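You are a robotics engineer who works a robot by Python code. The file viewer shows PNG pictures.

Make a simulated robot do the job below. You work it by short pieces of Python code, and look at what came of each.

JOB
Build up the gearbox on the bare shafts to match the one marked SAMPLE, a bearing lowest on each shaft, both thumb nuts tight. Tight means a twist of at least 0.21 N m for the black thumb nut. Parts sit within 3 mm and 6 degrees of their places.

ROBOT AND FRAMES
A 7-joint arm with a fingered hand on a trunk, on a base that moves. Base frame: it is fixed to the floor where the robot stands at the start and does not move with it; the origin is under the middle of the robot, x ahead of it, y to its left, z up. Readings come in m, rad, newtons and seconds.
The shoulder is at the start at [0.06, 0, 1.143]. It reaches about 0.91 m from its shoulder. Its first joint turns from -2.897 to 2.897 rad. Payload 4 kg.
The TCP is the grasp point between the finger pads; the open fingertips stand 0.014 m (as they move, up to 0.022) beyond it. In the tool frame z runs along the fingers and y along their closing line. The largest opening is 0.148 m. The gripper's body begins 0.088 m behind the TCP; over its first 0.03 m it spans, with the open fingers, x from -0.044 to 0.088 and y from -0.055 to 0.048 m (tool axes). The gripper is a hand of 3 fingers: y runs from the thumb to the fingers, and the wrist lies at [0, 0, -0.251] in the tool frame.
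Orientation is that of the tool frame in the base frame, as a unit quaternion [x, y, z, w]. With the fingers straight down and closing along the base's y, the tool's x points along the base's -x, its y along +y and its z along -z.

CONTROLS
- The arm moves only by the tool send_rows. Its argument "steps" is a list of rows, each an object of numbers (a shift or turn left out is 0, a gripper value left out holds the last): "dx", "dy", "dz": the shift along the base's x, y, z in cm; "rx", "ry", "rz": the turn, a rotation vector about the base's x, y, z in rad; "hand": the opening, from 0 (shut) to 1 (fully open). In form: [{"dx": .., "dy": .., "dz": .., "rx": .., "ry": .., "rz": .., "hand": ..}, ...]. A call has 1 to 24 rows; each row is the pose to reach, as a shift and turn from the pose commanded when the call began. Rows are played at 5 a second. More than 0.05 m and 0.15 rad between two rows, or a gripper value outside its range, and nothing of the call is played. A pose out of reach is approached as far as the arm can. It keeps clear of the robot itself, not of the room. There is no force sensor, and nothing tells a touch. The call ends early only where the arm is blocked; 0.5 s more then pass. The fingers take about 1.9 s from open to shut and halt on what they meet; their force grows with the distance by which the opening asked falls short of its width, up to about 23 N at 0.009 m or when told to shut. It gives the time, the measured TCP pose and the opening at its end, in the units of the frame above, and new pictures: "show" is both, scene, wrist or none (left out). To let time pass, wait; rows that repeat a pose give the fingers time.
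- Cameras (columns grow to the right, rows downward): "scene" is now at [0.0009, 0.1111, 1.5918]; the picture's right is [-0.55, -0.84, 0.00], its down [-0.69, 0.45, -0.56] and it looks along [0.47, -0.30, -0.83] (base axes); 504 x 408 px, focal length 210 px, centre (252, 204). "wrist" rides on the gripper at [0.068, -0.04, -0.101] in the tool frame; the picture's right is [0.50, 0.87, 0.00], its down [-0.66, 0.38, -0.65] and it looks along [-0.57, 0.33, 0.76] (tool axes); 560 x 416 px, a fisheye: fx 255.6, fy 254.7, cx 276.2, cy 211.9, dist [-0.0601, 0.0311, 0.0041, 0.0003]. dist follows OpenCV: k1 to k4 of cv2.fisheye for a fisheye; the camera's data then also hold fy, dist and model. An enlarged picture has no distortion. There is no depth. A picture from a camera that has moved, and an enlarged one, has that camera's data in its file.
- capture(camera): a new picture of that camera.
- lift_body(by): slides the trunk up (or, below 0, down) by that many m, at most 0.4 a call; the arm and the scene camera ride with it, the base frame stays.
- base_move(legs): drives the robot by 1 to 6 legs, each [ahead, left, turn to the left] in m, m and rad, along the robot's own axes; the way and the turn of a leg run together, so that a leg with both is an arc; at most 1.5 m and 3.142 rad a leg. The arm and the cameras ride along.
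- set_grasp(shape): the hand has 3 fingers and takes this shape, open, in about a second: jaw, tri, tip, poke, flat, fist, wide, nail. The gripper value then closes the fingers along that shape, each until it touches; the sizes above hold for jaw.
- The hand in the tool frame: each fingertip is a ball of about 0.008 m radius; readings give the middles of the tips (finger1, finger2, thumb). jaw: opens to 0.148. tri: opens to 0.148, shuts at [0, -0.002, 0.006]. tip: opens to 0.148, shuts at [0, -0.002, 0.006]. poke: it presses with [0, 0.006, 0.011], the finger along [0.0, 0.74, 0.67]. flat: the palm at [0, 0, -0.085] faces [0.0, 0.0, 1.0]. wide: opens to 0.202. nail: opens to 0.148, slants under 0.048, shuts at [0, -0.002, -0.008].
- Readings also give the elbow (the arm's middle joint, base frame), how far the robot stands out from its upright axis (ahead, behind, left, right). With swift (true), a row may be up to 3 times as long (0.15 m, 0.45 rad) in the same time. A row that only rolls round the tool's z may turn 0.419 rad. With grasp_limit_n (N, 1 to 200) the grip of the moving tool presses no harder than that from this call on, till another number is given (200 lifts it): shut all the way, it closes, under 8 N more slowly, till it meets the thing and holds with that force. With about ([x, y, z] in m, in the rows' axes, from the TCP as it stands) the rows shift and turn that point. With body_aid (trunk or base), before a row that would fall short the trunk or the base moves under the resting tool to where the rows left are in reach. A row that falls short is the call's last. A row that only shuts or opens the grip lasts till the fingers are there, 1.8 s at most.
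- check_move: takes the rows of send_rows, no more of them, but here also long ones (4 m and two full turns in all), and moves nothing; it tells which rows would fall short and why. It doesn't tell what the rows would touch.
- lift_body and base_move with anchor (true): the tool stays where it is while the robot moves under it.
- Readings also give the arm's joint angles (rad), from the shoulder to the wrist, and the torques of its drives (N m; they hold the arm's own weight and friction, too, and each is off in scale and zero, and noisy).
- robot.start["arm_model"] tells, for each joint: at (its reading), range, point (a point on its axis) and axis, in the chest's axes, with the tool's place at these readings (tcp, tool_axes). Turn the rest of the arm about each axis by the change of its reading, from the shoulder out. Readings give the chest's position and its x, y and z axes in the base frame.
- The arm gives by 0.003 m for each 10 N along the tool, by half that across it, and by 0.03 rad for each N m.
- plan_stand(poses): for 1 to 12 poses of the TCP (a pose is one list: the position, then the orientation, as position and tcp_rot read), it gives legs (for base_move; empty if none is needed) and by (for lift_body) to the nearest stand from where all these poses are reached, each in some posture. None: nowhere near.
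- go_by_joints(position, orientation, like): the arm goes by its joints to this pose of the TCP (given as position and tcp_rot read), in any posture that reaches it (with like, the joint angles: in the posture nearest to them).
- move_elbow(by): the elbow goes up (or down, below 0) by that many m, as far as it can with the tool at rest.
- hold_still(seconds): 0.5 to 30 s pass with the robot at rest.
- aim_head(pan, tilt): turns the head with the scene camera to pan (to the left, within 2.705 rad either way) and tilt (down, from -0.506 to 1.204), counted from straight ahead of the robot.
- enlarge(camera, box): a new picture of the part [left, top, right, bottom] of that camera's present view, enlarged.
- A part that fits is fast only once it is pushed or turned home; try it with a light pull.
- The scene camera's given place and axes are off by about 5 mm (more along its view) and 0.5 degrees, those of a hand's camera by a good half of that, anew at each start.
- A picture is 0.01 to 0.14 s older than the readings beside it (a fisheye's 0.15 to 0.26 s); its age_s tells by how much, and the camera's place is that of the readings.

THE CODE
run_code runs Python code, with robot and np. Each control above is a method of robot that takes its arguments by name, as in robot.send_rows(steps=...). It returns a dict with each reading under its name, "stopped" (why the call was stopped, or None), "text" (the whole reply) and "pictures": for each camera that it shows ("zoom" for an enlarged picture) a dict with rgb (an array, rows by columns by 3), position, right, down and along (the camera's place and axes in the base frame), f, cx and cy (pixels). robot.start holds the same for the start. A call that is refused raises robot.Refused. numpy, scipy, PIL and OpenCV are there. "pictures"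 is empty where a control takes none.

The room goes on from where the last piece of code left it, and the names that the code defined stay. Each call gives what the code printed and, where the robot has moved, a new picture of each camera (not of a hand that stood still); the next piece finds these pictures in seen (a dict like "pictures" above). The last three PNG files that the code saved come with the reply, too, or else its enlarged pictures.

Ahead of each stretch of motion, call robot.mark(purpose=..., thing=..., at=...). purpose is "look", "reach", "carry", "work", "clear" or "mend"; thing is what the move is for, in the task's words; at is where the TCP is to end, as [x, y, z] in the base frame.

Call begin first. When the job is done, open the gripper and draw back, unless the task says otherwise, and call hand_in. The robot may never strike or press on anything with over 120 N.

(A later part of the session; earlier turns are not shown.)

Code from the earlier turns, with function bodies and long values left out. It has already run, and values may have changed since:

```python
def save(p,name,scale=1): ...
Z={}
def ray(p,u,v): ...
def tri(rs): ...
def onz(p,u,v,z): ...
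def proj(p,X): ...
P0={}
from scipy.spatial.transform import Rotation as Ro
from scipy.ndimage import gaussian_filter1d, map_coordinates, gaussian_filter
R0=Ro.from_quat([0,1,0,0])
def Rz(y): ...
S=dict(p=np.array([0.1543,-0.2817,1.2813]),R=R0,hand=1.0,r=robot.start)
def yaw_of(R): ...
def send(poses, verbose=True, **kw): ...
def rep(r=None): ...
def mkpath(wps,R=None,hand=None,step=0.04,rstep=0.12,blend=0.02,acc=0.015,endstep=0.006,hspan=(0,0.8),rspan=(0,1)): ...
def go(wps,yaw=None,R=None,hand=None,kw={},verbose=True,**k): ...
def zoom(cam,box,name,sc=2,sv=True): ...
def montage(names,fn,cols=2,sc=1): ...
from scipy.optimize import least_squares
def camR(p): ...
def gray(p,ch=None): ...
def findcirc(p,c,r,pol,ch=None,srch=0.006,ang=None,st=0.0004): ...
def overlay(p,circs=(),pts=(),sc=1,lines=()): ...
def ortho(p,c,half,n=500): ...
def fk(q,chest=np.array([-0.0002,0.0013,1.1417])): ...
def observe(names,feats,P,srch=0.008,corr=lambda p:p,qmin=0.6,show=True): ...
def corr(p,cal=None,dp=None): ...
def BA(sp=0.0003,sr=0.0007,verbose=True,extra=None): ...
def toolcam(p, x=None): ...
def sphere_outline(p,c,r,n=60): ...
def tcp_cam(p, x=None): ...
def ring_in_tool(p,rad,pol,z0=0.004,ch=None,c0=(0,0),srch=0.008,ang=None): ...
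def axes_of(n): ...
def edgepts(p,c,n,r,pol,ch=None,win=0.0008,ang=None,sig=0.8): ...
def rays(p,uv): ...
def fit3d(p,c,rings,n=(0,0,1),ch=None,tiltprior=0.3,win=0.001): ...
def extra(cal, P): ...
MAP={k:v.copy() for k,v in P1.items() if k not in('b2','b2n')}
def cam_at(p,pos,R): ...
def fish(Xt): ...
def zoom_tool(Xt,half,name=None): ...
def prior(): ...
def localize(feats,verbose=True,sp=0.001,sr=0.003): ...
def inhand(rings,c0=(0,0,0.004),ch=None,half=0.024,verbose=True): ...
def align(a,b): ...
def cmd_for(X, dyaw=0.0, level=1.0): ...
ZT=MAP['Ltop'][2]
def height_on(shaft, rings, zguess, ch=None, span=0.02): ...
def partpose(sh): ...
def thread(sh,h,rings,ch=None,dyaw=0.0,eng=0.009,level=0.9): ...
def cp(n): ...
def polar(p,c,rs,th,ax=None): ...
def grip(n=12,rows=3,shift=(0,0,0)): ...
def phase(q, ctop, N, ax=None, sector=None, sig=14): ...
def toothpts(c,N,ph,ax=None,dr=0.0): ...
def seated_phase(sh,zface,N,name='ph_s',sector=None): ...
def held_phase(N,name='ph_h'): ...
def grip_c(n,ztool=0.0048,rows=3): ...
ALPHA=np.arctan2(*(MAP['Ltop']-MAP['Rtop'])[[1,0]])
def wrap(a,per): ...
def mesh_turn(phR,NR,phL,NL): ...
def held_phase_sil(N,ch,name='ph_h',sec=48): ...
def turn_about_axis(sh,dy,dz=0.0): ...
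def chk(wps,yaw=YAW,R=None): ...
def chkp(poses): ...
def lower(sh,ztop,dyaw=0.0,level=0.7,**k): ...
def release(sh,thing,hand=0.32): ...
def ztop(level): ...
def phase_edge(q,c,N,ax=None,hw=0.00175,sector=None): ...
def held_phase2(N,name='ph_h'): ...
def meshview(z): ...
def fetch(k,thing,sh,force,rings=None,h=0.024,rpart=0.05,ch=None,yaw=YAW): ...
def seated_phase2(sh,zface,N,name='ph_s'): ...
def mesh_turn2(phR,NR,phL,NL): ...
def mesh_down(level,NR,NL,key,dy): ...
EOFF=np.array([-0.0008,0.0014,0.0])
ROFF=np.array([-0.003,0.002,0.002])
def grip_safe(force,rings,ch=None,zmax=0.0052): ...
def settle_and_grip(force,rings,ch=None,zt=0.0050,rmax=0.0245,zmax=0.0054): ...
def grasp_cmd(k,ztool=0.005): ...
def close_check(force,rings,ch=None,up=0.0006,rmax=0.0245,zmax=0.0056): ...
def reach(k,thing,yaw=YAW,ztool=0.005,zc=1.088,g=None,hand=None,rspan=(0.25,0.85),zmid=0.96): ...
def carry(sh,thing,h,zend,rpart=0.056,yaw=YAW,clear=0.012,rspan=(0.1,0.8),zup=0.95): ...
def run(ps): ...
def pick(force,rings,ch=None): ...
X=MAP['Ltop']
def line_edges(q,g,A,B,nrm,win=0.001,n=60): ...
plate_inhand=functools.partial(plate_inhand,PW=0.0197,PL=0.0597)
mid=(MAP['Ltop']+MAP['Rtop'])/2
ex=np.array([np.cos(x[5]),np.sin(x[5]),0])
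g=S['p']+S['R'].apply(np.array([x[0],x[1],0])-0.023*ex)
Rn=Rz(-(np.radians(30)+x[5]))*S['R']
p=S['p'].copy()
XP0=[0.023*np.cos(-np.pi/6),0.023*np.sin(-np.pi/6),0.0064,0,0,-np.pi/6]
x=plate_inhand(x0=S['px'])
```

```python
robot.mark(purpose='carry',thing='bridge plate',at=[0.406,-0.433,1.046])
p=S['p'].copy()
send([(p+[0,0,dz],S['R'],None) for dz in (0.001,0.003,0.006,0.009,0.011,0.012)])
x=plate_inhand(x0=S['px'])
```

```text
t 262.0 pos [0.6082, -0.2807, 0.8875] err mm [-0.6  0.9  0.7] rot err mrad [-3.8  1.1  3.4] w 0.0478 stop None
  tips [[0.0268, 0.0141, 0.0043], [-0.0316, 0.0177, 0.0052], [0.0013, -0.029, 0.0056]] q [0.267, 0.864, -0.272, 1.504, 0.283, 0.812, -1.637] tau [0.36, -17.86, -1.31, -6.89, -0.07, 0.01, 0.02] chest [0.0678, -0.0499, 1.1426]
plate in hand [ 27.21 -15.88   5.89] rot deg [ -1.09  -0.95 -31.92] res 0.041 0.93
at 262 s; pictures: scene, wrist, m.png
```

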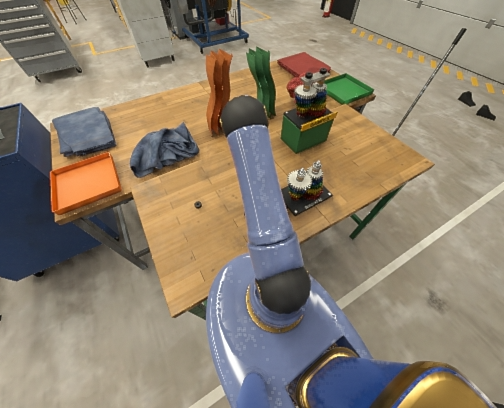

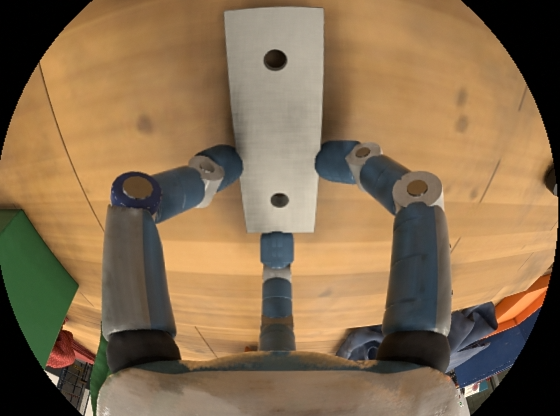

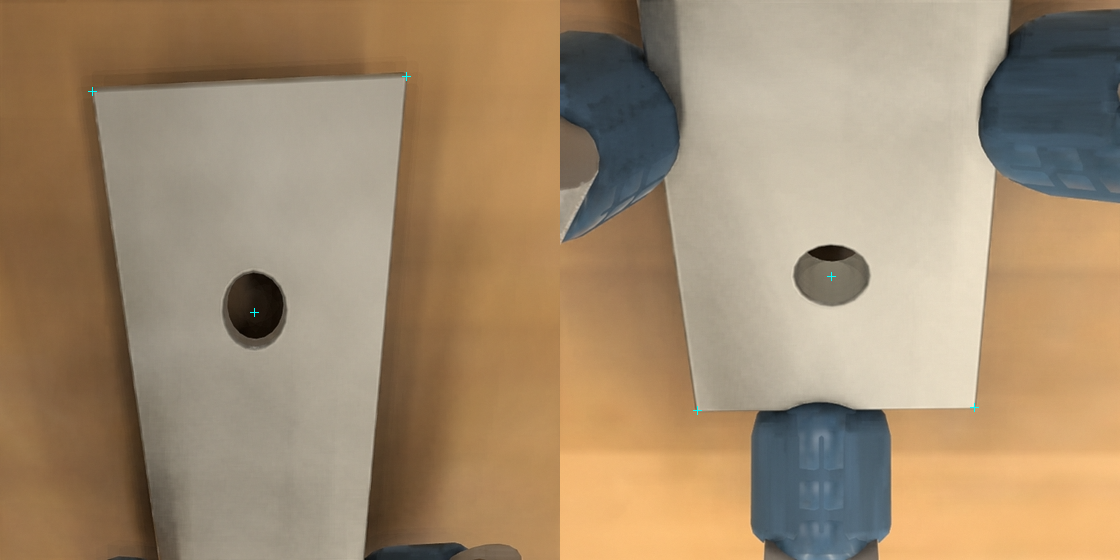

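```python
uL=np.array([np.cos(ALPHA),np.sin(ALPHA),0]); zdn=np.array([0,0,-1.])
Rplate=Ro.from_matrix(np.stack([uL,np.cross(zdn,uL),zdn],1))
def plate_cmd(ztop_,E=None):
    x=S['px']; Rt=Rplate*Ro.from_rotvec(x[3:]).inv(); pos=np.array([mid[0],mid[1],ztop_])-Rt.apply(x[:3])
    E=E or S['E']; return pos-E[0],E[1].inv()*Rt
def platepose():
    pos,R=S['act']; x=S['px']; Rp=R*Ro.from_rotvec(x[3:]); c=pos+R.apply(x[:3]); ex=Rp.apply([1,0,0])
    print('hole L',((c+ex*0.036-MAP['Ltop'])*1e3).round(2),'hole R',((c-ex*0.036-MAP['Rtop'])*1e3).round(2),'tilt',np.degrees((Rp*Rplate.inv()).as_rotvec()).round(2),'z',c[2].round(4)); return c,ex
for k in('ph1','ph2'): MAP.pop(k,None)
hv,Rc=plate_cmd(ZT+0.019,E=(EOFF,Ro.from_rotvec(ROFF))); print(hv,yaw_of(Rc))
p=S['p'].copy()
run(mkpath([[p[0],p[1],0.96],[0.55,-0.325,1.09],[hv[0],hv[1],1.092],hv+[0,0,0.0006]],R=Rc,blend=0.012,endstep=0.002,acc=0.006,step=0.032,rstep=0.12,rspan=(0.04,0.8))+[(hv,Rc,None)])
assert S['r']['gripper_width']>0.035
x=plate_inhand(x0=S['px']); localize(['Ltop','Rtop','bolt1','bolt2','bolt3']); platepose()
```

```text
[ 0.40537449 -0.43613399  1.07406266] [ 0.00267667  0.03278451 -2.18441066]
t 266.6 pos [0.4039, -0.4368, 1.0745] err mm [-1.5 -0.7  0.4] rot err mrad [4.6 7.1 1.6] w 0.0475 stop None
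  tips [[0.0268, 0.0141, 0.0043], [-0.0323, 0.0158, 0.0049], [0.0013, -0.029, 0.0056]] q [0.396, 0.548, -0.787, 1.583, 0.401, 1.215, -0.651] tau [0.04, -13.84, -2.84, -7.12, -0.03, -0.02, 0.09] chest [0.0678, -0.05, 1.1422]
plate in hand [ 27.51 -15.7    5.42] rot deg [ -0.19  -0.43 -30.61] res 0.047 0.89
bolt1 0.2; bolt3 0.17; 
 actual-cmd mm [-0.87  1.98 -8.58] mrad [-2.   1.9 14.8] sd [0.53 0.56 0.47 2.64 2.57 1.54]
hole L [ 0.21  0.71 11.41] hole R [-0.51  0.79 10.43] tilt [ 0.82  0.69 -0.57] z 1.0607
at 267 s; pictures: scene, wrist, m.png
```

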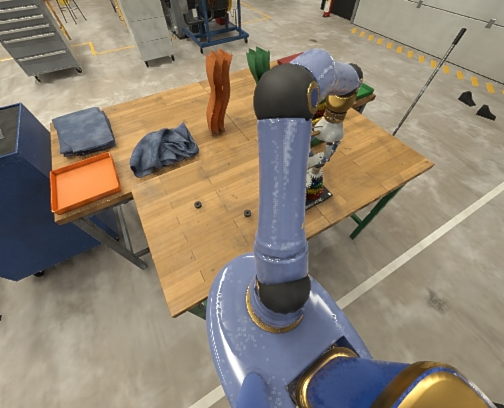

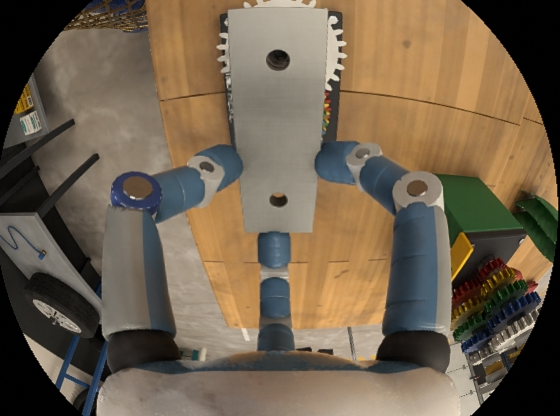

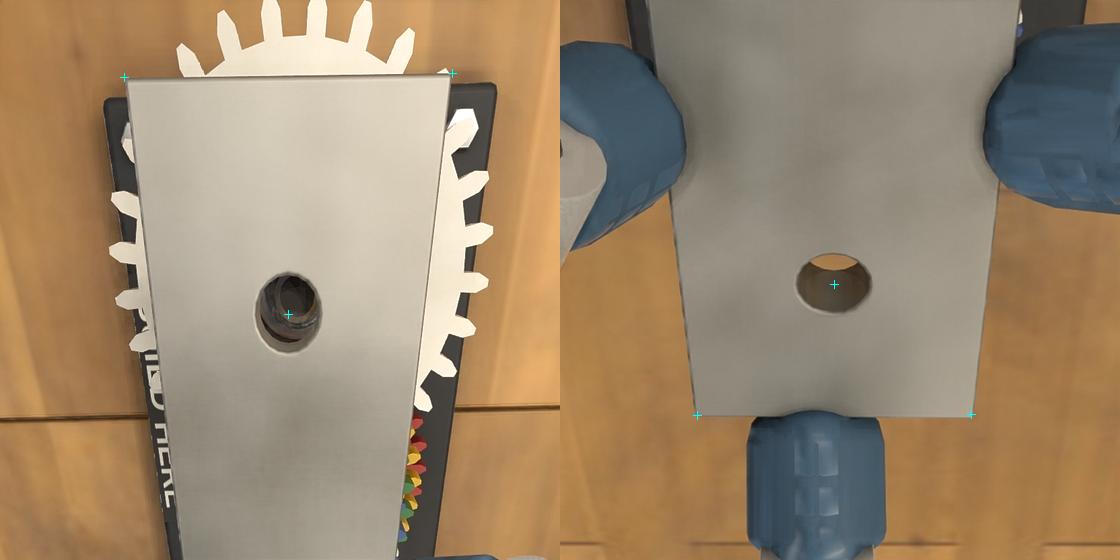

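```python
pos,R=prior(); S['act']=(pos,R); S['E']=(pos-S['p'],R*S['R'].inv()); platepose()
x=S['px']; hc=x[:3]+Ro.from_rotvec(x[3:]).apply([0.036,0,0])
p=zoom_tool(hc,0.010,'hole'); q=cam_at(p,pos,R)
im1=overlay(q,[(MAP['Ltop'],0.003),(MAP['Ltop']-[0,0,0.0015],0.004),(pos+R.apply(hc),0.0048)],sc=1.4)
q2=cam_at(Z['plh0'],pos,R); cw=np.array([*MAP['Ltop'][:2],ztop(5)-0.012])
best=None
for dx in np.arange(-3,3.1,0.5):
    for dy in np.arange(-3,3.1,0.5):
        o=phase_edge(q2,cw+np.array([dx,dy,0])*1e-3,29)
        if best is None or o[1]>best[0][1]: best=(o,dx,dy)
print(best)
im2=overlay(q2,[(MAP['bolt3'],0.005),(MAP['bolt2'],0.005)],pts=toothpts(cw+np.array([best[1],best[2],0])*1e-3,29,best[0][0]),sc=1.4)
montage([im1,im2],'m2.png')
ps=zoom('scene',[290,130,345,200],'scp')
```

```text
hole L [ 1.14  0.06 19.93] hole R [-0.49  0.2  19.02] tilt [ 0.77  0.69 -1.3 ] z 1.0693
((np.float64(-0.09930321606174634), 278.7, -137.3), np.float64(3.0), np.float64(0.5))
at 267 s; pictures: m2.png, scp.png
```

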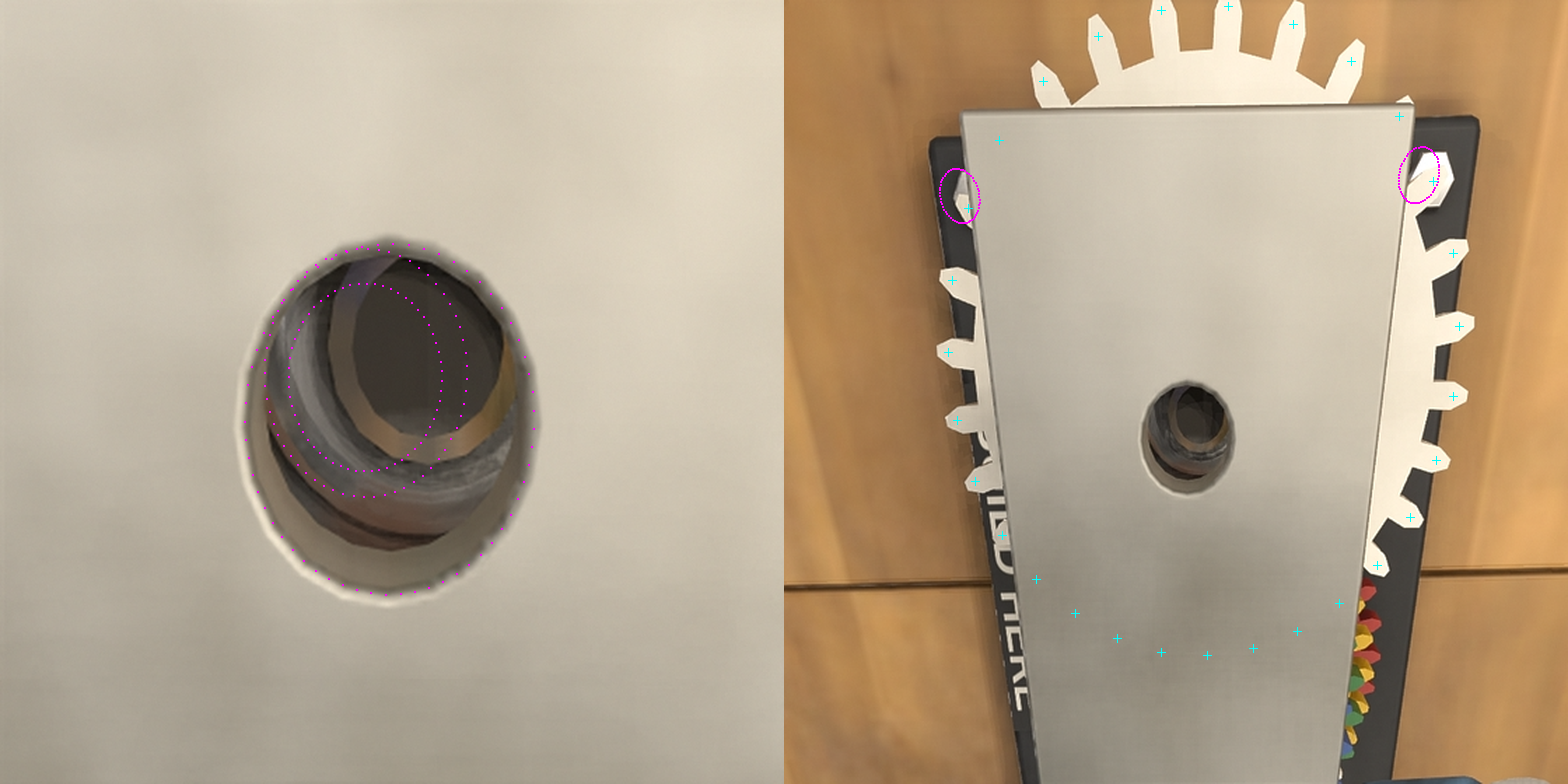

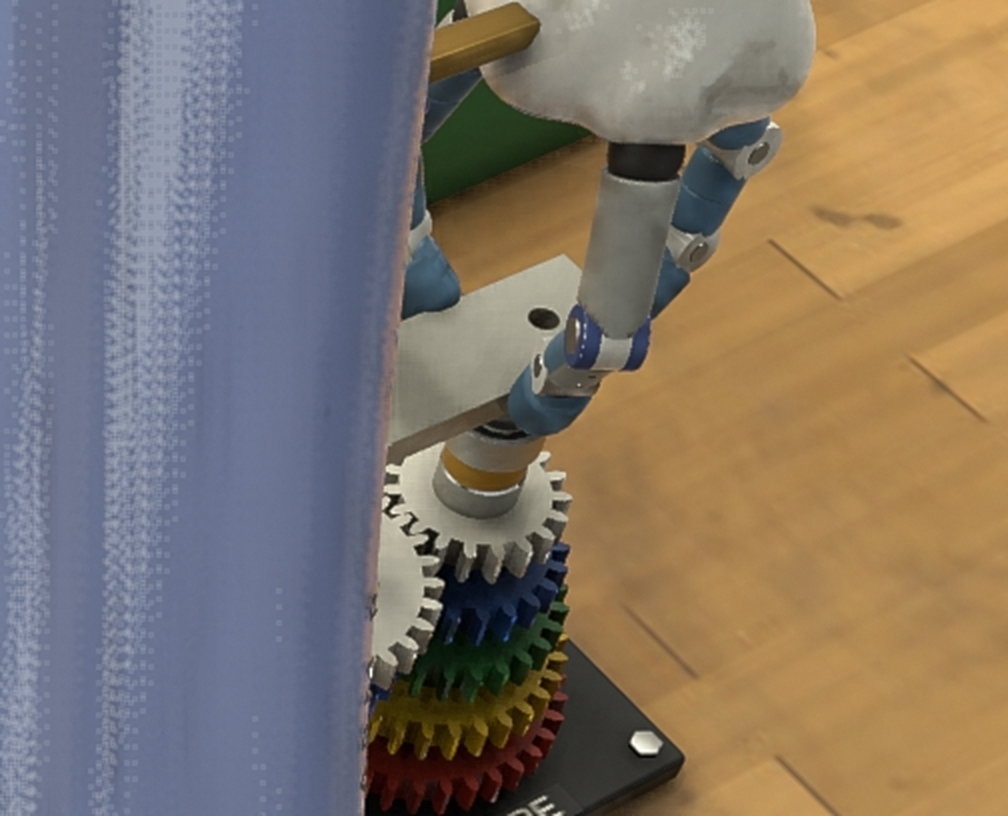

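```python
x=S['px']; M=Ro.from_rotvec(x[3:]).as_matrix()
CORN=[(1,1),(1,-1),(-1,-1),(-1,1)]
ims=[]
for k,(i,j) in enumerate(CORN):
    X=x[:3]+M@np.array([0.0597*i,0.0197*j,0]); p=zoom_tool(X,0.006,'cor%d'%k); ims.append(overlay(toolcam(p),pts=[X])); print(k,proj(toolcam(p),X).round(1),p['f'])
X=x[:3]+M@np.array([-0.036,0,0]); p=zoom_tool(X,0.008,'hole2'); ims.append(overlay(toolcam(p),pts=[X]))
zoom('wrist',[140,60,540,160],'crack',sv=False); ims.append('crack')
montage(ims,'m.png',cols=3)
```

```text
Traceback (most recent call last):
  File "code101", line 5, in <module>
    X=x[:3]+M@np.array([0.0597*i,0.0197*j,0]); p=zoom_tool(X,0.006,'cor%d'%k); ims.append(overlay(toolcam(p),pts=[X])); print(k,proj(toolcam(p),X).round(1),p['f'])
                                                                                                  ~~~~~~~^^^
  File "code14", line 5, in toolcam
    q=dict(p); M=Ro.from_rotvec(x[3:]).as_matrix()@RCT
TypeError: 'NoneType' object is not iterable
at 267 s; pictures: none, as the robot has not moved
```

```python
def zoom_any(X,h,name):
    uv,th,dist=fish(X); u0=np.clip(uv[0]-h,0,560-2*h); v0=np.clip(uv[1]-h,0,416-2*h)
    return zoom('wrist',[u0,v0,u0+2*h,v0+2*h],name,sv=False)
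ims=[]
for k,(i,j) in enumerate(CORN):
    X=x[:3]+M@np.array([0.0597*i,0.0197*j,0]); p=zoom_any(X,24,'cor%d'%k); ims.append(overlay(toolcam(p),pts=[X])); print(k,proj(toolcam(p),X).round(1),p['f'])
X=x[:3]+M@np.array([-0.036,0,0]); p=zoom_any(X,22,'hole2'); ims.append(overlay(toolcam(p),pts=[X]))
zoom('wrist',[140,60,460,160],'crack',sv=False); ims.append('crack')
montage(ims,'m.png',cols=3)
```

```text
0 [276.  147.7] 1305.6
1 [284.3 151.5] 1316.7
2 [284.8 275.9] 2089.0
3 [274.8 276.1] 2089.0
at 267 s; pictures: m.png
```

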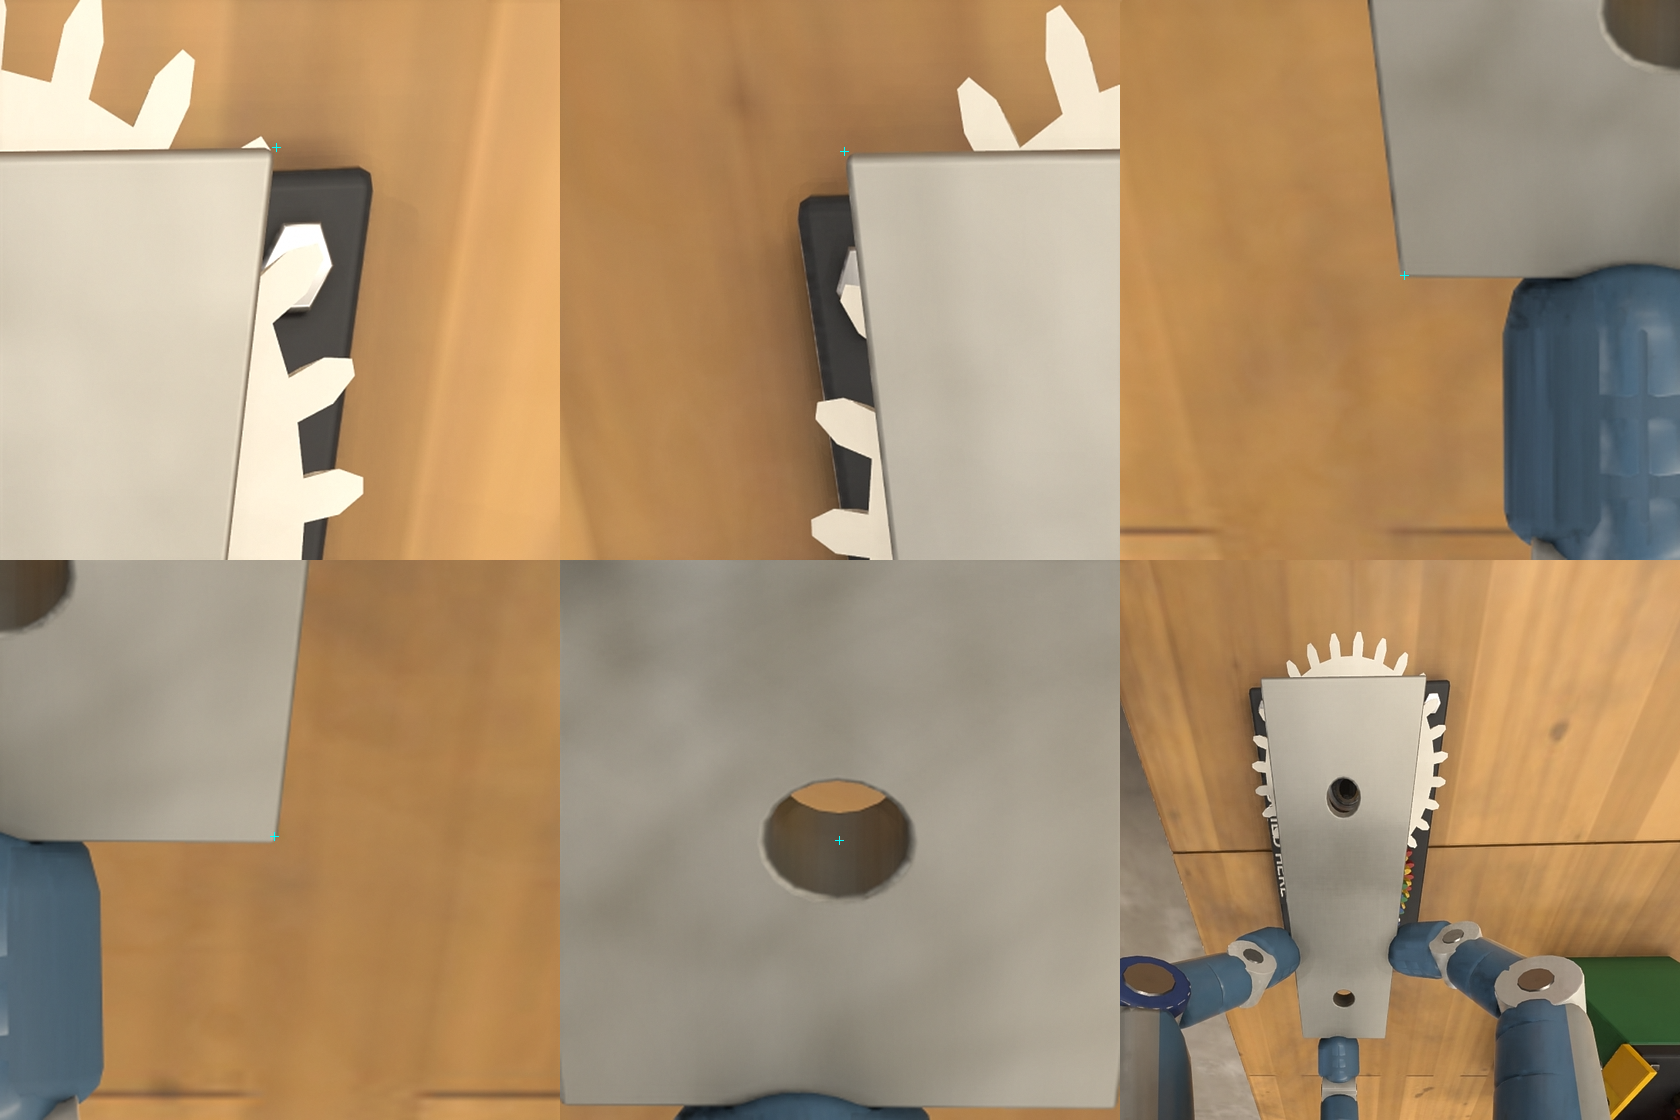

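```python
cobs=[('cor0',(272.5,149),(0.06,0.02)),('cor1',(286.5,153.5),(0.06,-0.02)),('cor2',(281,276.5),(-0.06,-0.02)),('cor3',(276.5,281.5),(-0.06,0.02))]
def f(x):
    M=Ro.from_rotvec(x[3:]).as_matrix(); out=[]
    for n,uv,(a,b) in cobs: out+=list(proj(toolcam(Z[n]),x[:3]+M@np.array([a,b,0.0004]))-uv)
    out+=list(proj(toolcam(Z['hole2']),x[:3]+M@np.array([-0.036,0,0]))-(278.5,280.5))
    out+=list(proj(toolcam(Z['hole']),x[:3]+M@np.array([0.036,0,0]))-(389/1.4,424/1.4))
    return np.array(out)
s=least_squares(f,S['px'],x_scale=[1e-3]*3+[0.01]*3); print((s.x[:3]*1e3).round(2),np.degrees(s.x[3:]).round(2),f(s.x).round(1)); S['px']=s.x
# seam in the table, from an earlier well-localized view
def seam_pts(q,A,B,win=0.006,n=40):
    g=gaussian_filter(gray(q),0.8); t=np.linspace(0,1,n); d=(B-A)/np.linalg.norm(B-A); nr=np.array([-d[1],d[0],0]); ts=np.linspace(-win,win,81)
    X=A+(B-A)*t[:,None,None]+nr*ts[None,:,None]; uv=proj(q,X); I=map_coordinates(g,[uv[...,1]-.5,uv[...,0]-.5],order=1,mode='nearest')
    I=gaussian_filter1d(I,2,axis=1); j=I.argmin(1); ok=(np.median(I,1)-I.min(1)>30)&(j>3)&(j<77)
    return X[np.arange(n),j][ok]
zt=0.8584
a=seam_pts(cp('v8f'),np.array([0.245,-0.412,zt]),np.array([0.275,-0.414,zt])); a2=seam_pts(cp('v8f'),np.array([0.31,-0.415,zt]),np.array([0.335,-0.417,zt]))
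b=seam_pts(cp('v8b'),np.array([0.495,-0.425,zt]),np.array([0.52,-0.427,zt])); b2=seam_pts(cp('v8b'),np.array([0.64,-0.433,zt]),np.array([0.75,-0.44,zt]))
pts=np.vstack([a,a2,b,b2]); SE=np.polyfit(pts[:,0],pts[:,1],1); print(len(a),len(a2),len(b),len(b2),SE,np.degrees(np.arctan(SE[0])),np.std(pts[:,1]-np.polyval(SE,pts[:,0])))
def plate_localize(stud_uv=None,studpic='hole'):
    pos,R=prior(); qk=cam_at(Z['crack'],pos,R); L=lambda x_:np.array([x_,np.polyval(SE,x_),zt])
    su=proj(qk,np.vstack([seam_pts(qk,L(0.25),L(0.33)),seam_pts(qk,L(0.49),L(0.70))]))
    q2=cam_at(Z['plh0'],pos,R); cw=np.array([*MAP['Ltop'][:2],ztop(5)-0.012]); c0=cw+[0.002,0,0]
    for st in(0.001,0.0003):
        c0=max([c0+np.array([i,j,0])*st for i in range(-3,4) for j in range(-3,4)],key=lambda c:phase_edge(q2,c,29)[1])
    guv=proj(q2,c0); print('gear centre shift',((c0-cw)*1e3).round(1),'seam pts',len(su))
    def f(x):
        P_,R_=pos+x[:3],Ro.from_rotvec(x[3:])*R; out=[]
        q=cam_at(Z['crack'],P_,R_); d=rays(q,su); X=q['position']+d*((zt-q['position'][2])/d[:,2])[:,None]
        out+=list((X[:,1]-np.polyval(SE,X[:,0]))/0.0012)
        out+=list((onz(cam_at(Z['plh0'],P_,R_),*guv,cw[2])-cw)[:2]/0.0003)
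        if stud_uv is not None: out+=list((onz(cam_at(Z[studpic],P_,R_),*stud_uv,ZT)-MAP['Ltop'])[:2]/0.0001)
        return np.r_[out,x[:3]/[0.002,0.002,0.001],x[3:]/0.006]
    s=least_squares(f,np.zeros(6),loss='soft_l1',f_scale=2,x_scale=1e-3); x=s.x; A=(pos+x[:3],Ro.from_rotvec(x[3:])*R)
    print('actual-cmd mm',((A[0]-S['p'])*1e3).round(2),'mrad',((A[1]*S['R'].inv()).as_rotvec()*1e3).round(1),'res',f(x)[-10:-6].round(1),np.std(f(x)[:len(su)]).round(2))
    S['act']=A; S['E']=(A[0]-S['p'],A[1]*S['R'].inv())
plate_localize((429/1.4,342/1.4)); platepose()
q=cam_at(Z['hole'],*S['act']); im1=overlay(q,[(MAP['Ltop'],0.003),(MAP['Ltop']-[0,0,0.0012],0.004)],sc=1.2)
q=cam_at(Z['cor0'],*S['act']); im2=overlay(q,[(MAP['bolt3'],0.005)],sc=1.2); montage([im1,im2],'m3.png')
```

```text
[ 27.42 -15.72   6.21] [ -1.06  -1.31 -30.6 ] [ 0.8  0.1  0.   0.6 -0.7  0.2  1.1 -0.4 -0.5 -0.  -0.6 -0.3]
39 39 16 40 [-0.05456253 -0.40098163] -3.123105780667731 0.00011840721947813469
gear centre shift [3.  0.4 0. ] seam pts 80
actual-cmd mm [-2.87  0.26 -0.01] mrad [3.7 6.9 7.5] res [ 0.5 -0.6 -0.1  0.2] 0.08
hole L [-1.4  -1.06 18.89] hole R [-2.65 -0.95 18.86] tilt [ 0.05  0.44 -1.  ] z 1.0687
at 267 s; pictures: m3.png
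```

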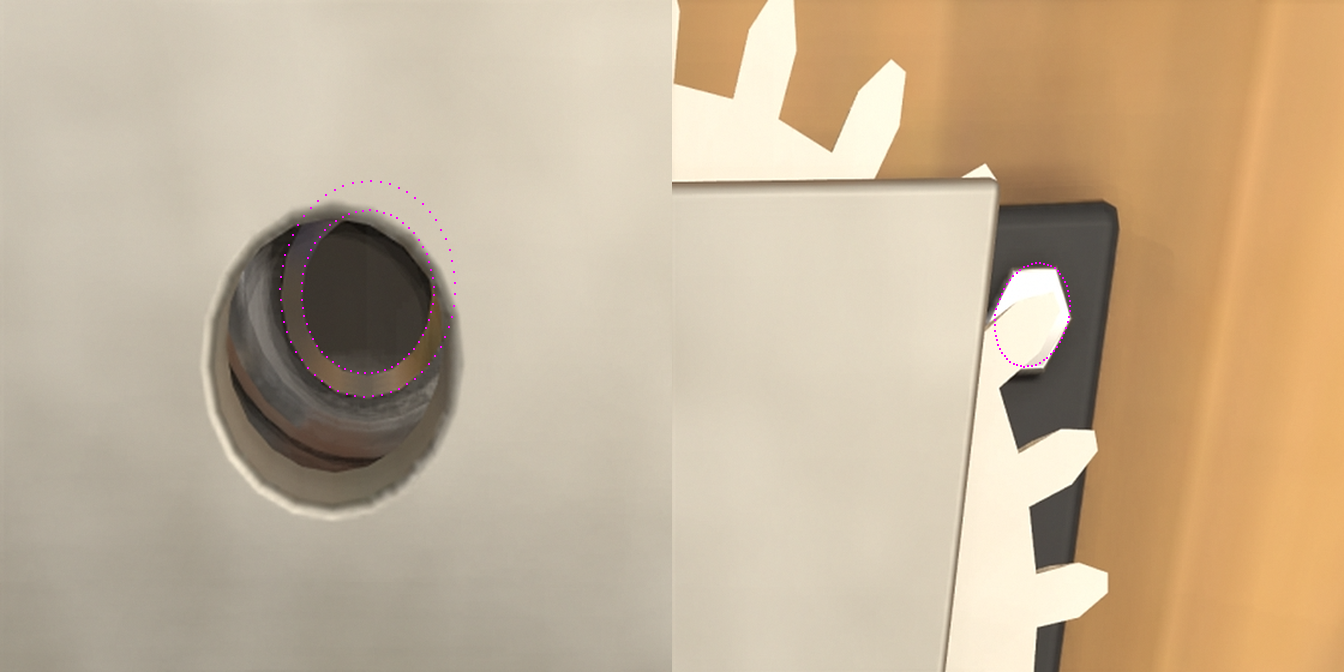

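```python
pc,Rc=plate_cmd(ZT+0.0125); p=S['p'].copy()
send([(np.r_[pc[:2],p[2]-0.002],Rc,None),(pc+[0,0,0.001],Rc,None),(pc,Rc,None)])
def plate_pics():
    x=S['px']; M=Ro.from_rotvec(x[3:]).as_matrix(); ims=[]
    for k,(i,j) in enumerate(CORN):
        X=x[:3]+M@np.array([0.06*i,0.02*j,0.0004]); p=zoom_any(X,24,'cor%d'%k); ims.append(overlay(toolcam(p),pts=[X]).crop((180,60,380,360)))
    zoom_tool(x[:3]+M@np.array([0.036,0,0]),0.034,'plh0'); zoom_tool(x[:3]+M@np.array([0.036,0,0]),0.010,'hole'); zoom('wrist',[140,60,460,160],'crack',sv=False)
    return ims
ims=plate_pics(); plate_localize(); platepose()
x=S['px']; pos,R=S['act']; hc=pos+R.apply(x[:3]+Ro.from_rotvec(x[3:]).apply([0.036,0,0]))
im1=overlay(cam_at(Z['hole'],pos,R),[(MAP['Ltop'],0.003),(hc,0.005)],sc=1.4)
montage(ims,'m2.png',cols=4); im1.save('m3.png')
```

```text
t 267.6 pos [0.4069, -0.4352, 1.0684] err mm [-1.  -0.   0.7] rot err mrad [-2.3  8.1  2. ] w 0.0475 stop None
  tips [[0.0268, 0.0141, 0.0043], [-0.0323, 0.0158, 0.0049], [0.0013, -0.029, 0.0056]] q [0.394, 0.548, -0.778, 1.6, 0.405, 1.189, -0.667] tau [0.37, -13.52, -2.66, -7.49, -0.02, 0.02, 0.08] chest [0.0677, -0.05, 1.1422]
gear centre shift [2.7 1.3 0. ] seam pts 80
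actual-cmd mm [-3.52  0.12 -0.03] mrad [-2.5  2.8  0.1] res [-0.  -0.   0.2  0.2] 0.07
hole L [-0.13 -0.22 12.07] hole R [-0.66 -0.15 12.51] tilt [-0.36 -0.24 -0.42] z 1.0621
at 268 s; pictures: scene, wrist, m2.png, m3.png
```

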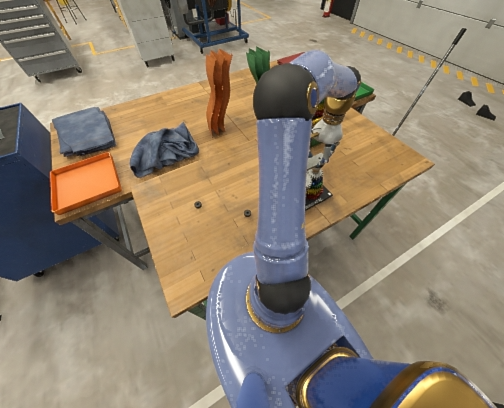

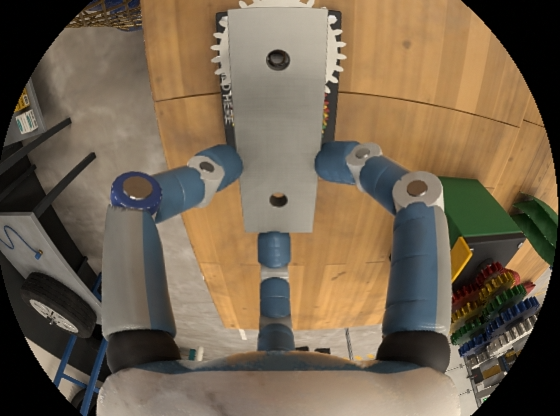

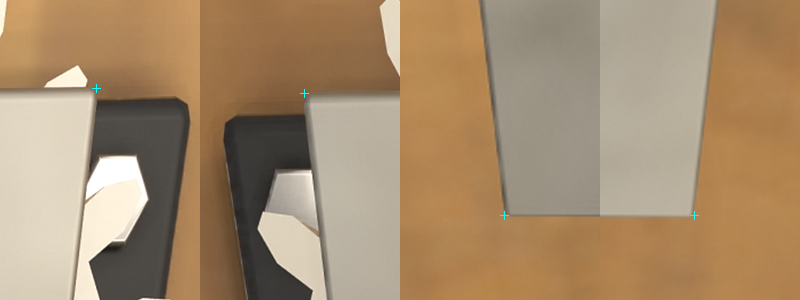

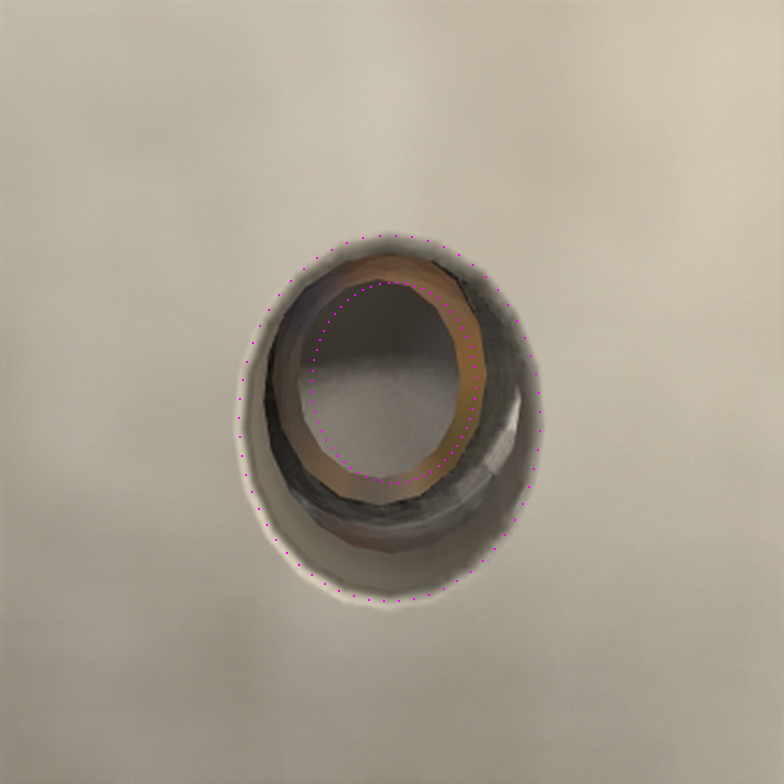

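```python
p=S['p'].copy(); Rc=Rz(np.radians(0.25))*S['R']
send([(p-[0,0,dz],Rc,None) for dz in (0.002,0.004,0.006,0.008)])
x0=S['px'].copy(); M=Ro.from_rotvec(x0[3:]).as_matrix(); old=[Z['cor%d'%k]['rgb'].copy() for k in (2,3)]
ims=plate_pics(); zoom_any(x0[:3]+M@np.array([-0.036,0,0]),22,'hole2')
montage(ims,'m2.png',cols=4); montage(['hole','hole2'],'m3.png')
```

```text
t 268.7 pos [0.4077, -0.4346, 1.0604] err mm [-0.2  0.6  0.7] rot err mrad [1.4 5.5 2.1] w 0.0475 stop None
  tips [[0.0268, 0.0141, 0.0043], [-0.0323, 0.0158, 0.0049], [0.0013, -0.029, 0.0056]] q [0.4, 0.557, -0.77, 1.613, 0.414, 1.169, -0.679] tau [0.38, -13.92, -2.51, -7.48, 0.0, -0.03, 0.07] chest [0.0678, -0.0501, 1.1422]
at 269 s; pictures: scene, wrist, m2.png, m3.png
```

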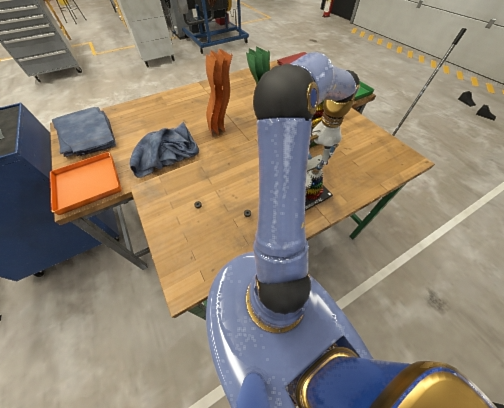

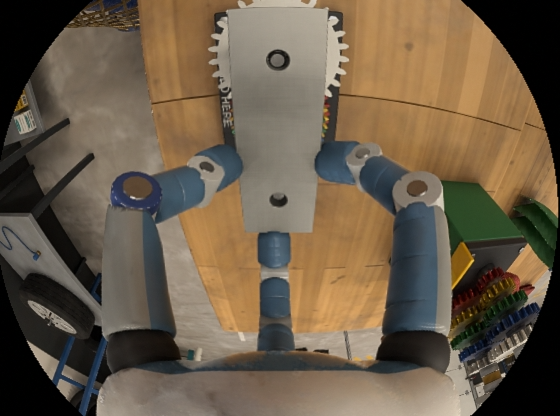

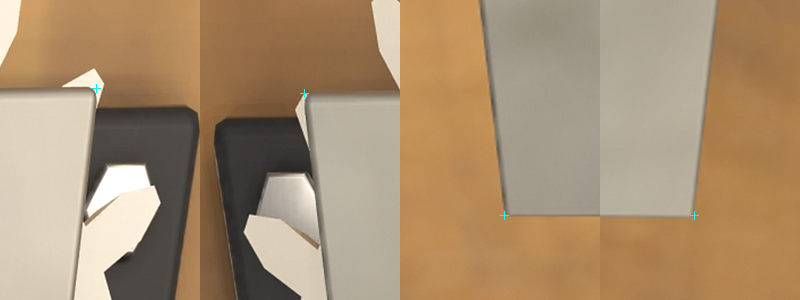

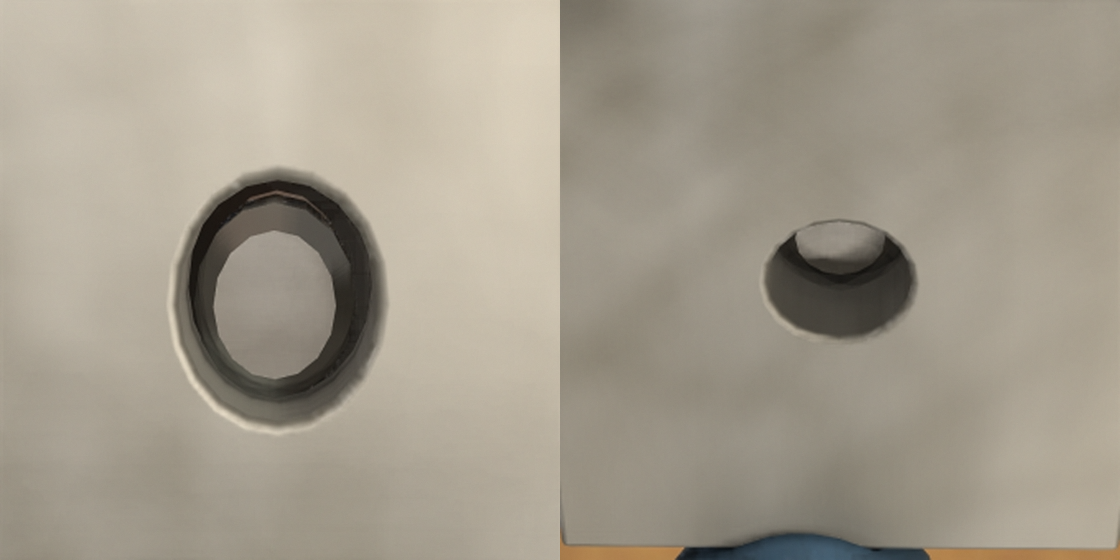

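```python
go([S['p']-[0,0,0.0148]],step=0.005,acc=0.002,endstep=0.0015)
robot.mark(purpose='clear',thing='bridge plate',at=[0.408,-0.435,1.09])
send([(S['p'],S['R'],0.50)])
x=plate_inhand(x0=S['px']); localize(['Ltop','Rtop'],sp=0.002,sr=0.005); platepose()
ps=zoom('scene',[290,135,345,205],'scp')
```

```text
t 269.9 pos [0.4071, -0.4342, 1.0464] err mm [-0.8  1.   1.5] rot err mrad [1.4 5.5 2.1] w 0.0477 stop None
  tips [[0.0268, 0.0141, 0.0043], [-0.0323, 0.0158, 0.0049], [0.0013, -0.029, 0.0056]] q [0.408, 0.572, -0.756, 1.632, 0.428, 1.136, -0.688] tau [0.07, -12.94, -2.26, -6.48, 0.0, 0.02, 0.1] chest [0.0676, -0.0499, 1.1422]
t 271.3 pos [0.4067, -0.4341, 1.0449] err mm [-1.2  1.1  0. ] rot err mrad [2.3 3.7 2.1] w 0.0744 stop None
  tips [[0.0381, 0.0234, 0.0067], [-0.0411, 0.0233, 0.0061], [0.0, -0.0452, 0.0059]] q [0.408, 0.574, -0.756, 1.634, 0.428, 1.136, -0.689] tau [0.44, -13.67, -2.67, -6.83, -0.02, -0.04, 0.03] chest [0.0677, -0.0499, 1.1422]
plate in hand [ 26.18 -15.68   3.25] rot deg [ -8.5    1.88 -30.82] res 0.056 0.72
Ltop 0.01; Rtop 0.02; 
 actual-cmd mm [-2.01  0.35  0.01] mrad [-2.9  2.   0. ] sd [0.11 0.13 0.25 4.99 5.   1.94]
hole L [ 0.29 -1.08 -7.1 ] hole R [ 0.37 -1.04 -8.  ] tilt [ 0.27 -8.26  0.01] z 1.0423
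at 271 s; pictures: scene, wrist, m.png, scp.png
```

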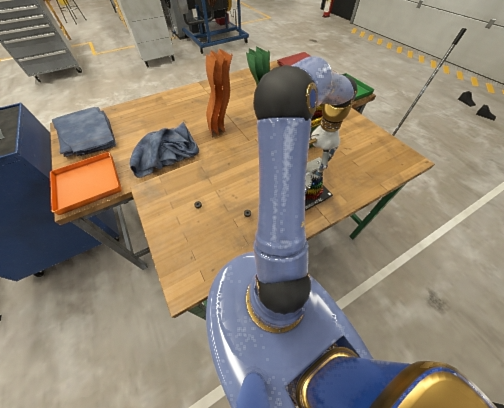

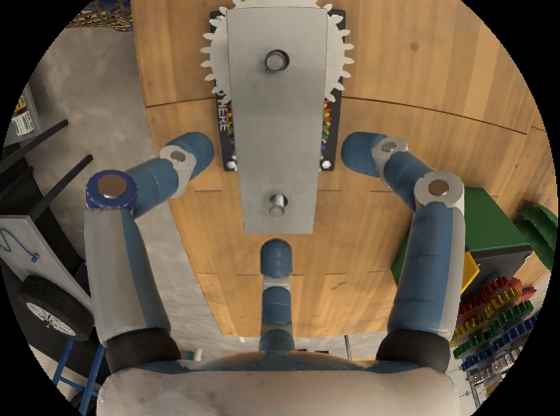

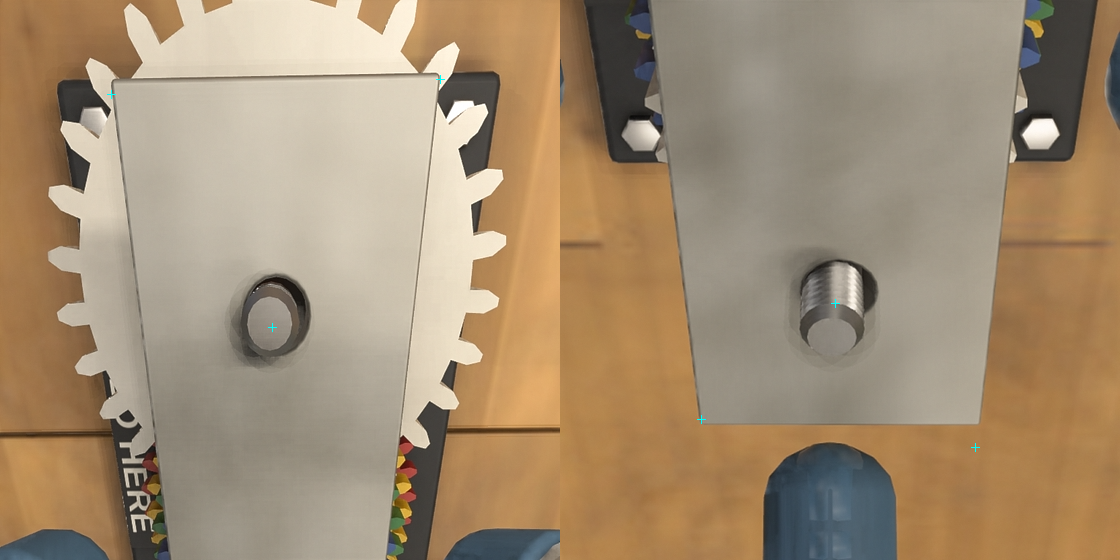

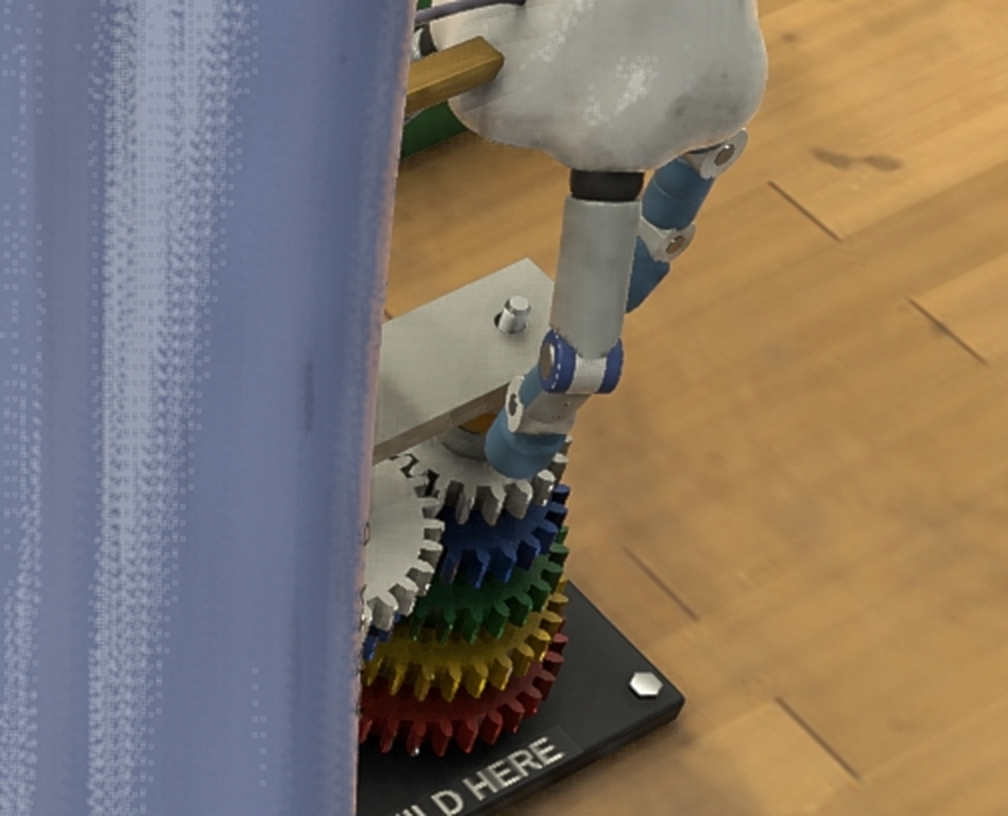

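```python
cobs=[('plh0',(441.5,72.5),(0.06,0.02)),('plh0',(111.5,79.5),(0.06,-0.02)),('plh1',(140.5,424),(-0.06,-0.02)),('plh1',(419.5,424),(-0.06,0.02))]
def f(x):
    M=Ro.from_rotvec(x[3:]).as_matrix(); return np.concatenate([proj(toolcam(Z[n]),x[:3]+M@np.array([a,b,0.0004]))-uv for n,uv,(a,b) in cobs])
s=least_squares(f,x0,x_scale=[1e-3]*3+[0.01]*3); S['px']=s.x; print(f(s.x).round(1))
localize(['Ltop','Rtop','bolt1'],sp=0.002,sr=0.005); platepose()
p=zoom_any(s.x[:3]+Ro.from_rotvec(s.x[3:]).apply([-0.036,0,-0.005]),22,'stud'); save(p,'m.png',1.5)
```

```text
[-0.1  0.6 -0.2 -0.4 -0.4 -0.3  0.8  0.1]
Ltop 0.01; Rtop 0.01; bolt1 0.05; 
 actual-cmd mm [-2.04  0.42  0.07] mrad [ 2.5  4.3 -0.5] sd [0.1  0.11 0.24 1.38 1.59 1.88]
hole L [ 0.92  0.05 -9.22] hole R [ 0.88  0.09 -9.13] tilt [-0.08 -0.1  -0.03] z 1.0406
at 271 s; pictures: m.png
```

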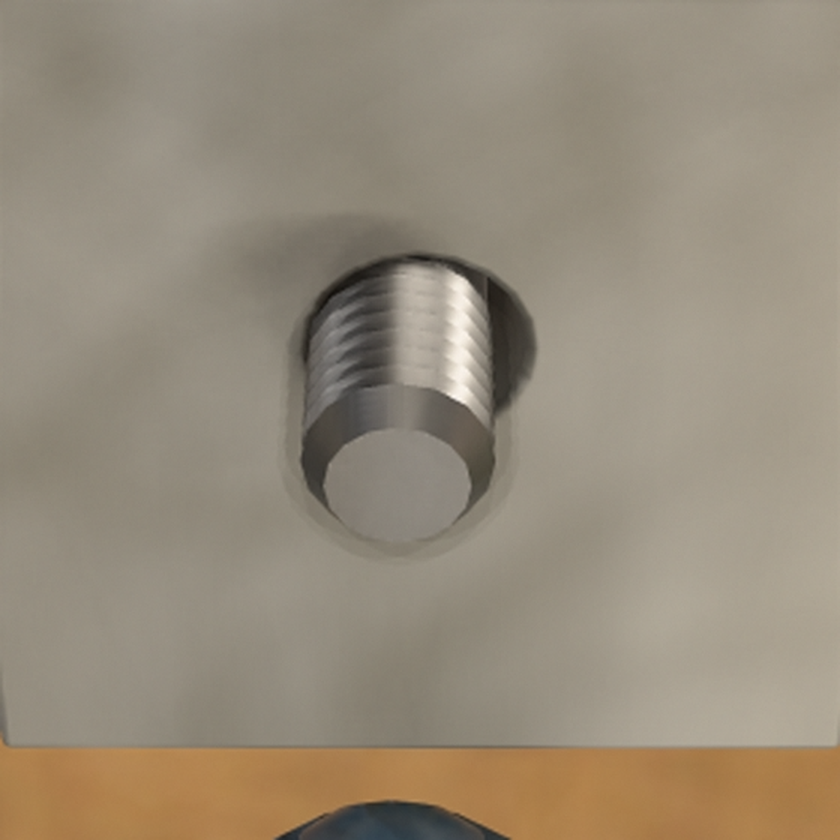

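```python
pos,R=S['act']; Mx=Ro.from_rotvec(S['px'][3:]); PLC=[pos+R.apply(S['px'][:3]+Mx.apply([a,b,0.0004])) for _,_,(a,b) in cobs]; ZP=1.0406
MAP['n1']=P0['n1'].copy(); MAP['n2']=P0['n2'].copy()
g=grasp_cmd('n1',0.0025); p=S['p'].copy(); robot.mark(purpose='reach',thing='thumb nut',at=g.tolist())
Rn=Rz(-0.9)*R0
run(mkpath([[p[0],p[1],1.092],[0.435,-0.26,1.092],[g[0],g[1],0.96],g+[0,0,0.03]],R=Rn,hand=0.32,hspan=(0.09,0.091),blend=0.010,endstep=0.002,acc=0.010,step=0.04,rstep=0.13,rspan=(0.1,0.9))+[(g+[0,0,0.0295],Rn,None)])
p=zoom_tool([0,0,0.032],0.022,'nut'); save(p,'m.png',1.5)
```

```text
t 275.0 pos [0.4562, -0.1618, 0.9046] err mm [-1.2  1.4 -0.4] rot err mrad [-1.8  0.9  2.2] w 0.047 stop None
  tips [[0.0266, 0.0167, 0.0065], [-0.0274, 0.0152, 0.0056], [-0.0006, -0.0314, 0.0068]] q [0.024, 0.457, -0.344, 2.265, 0.332, 0.464, -1.309] tau [0.06, -11.95, -0.99, -4.96, -0.13, 0.02, 0.09] chest [0.0689, -0.0486, 1.1424]
at 275 s; pictures: scene, wrist, m.png
```

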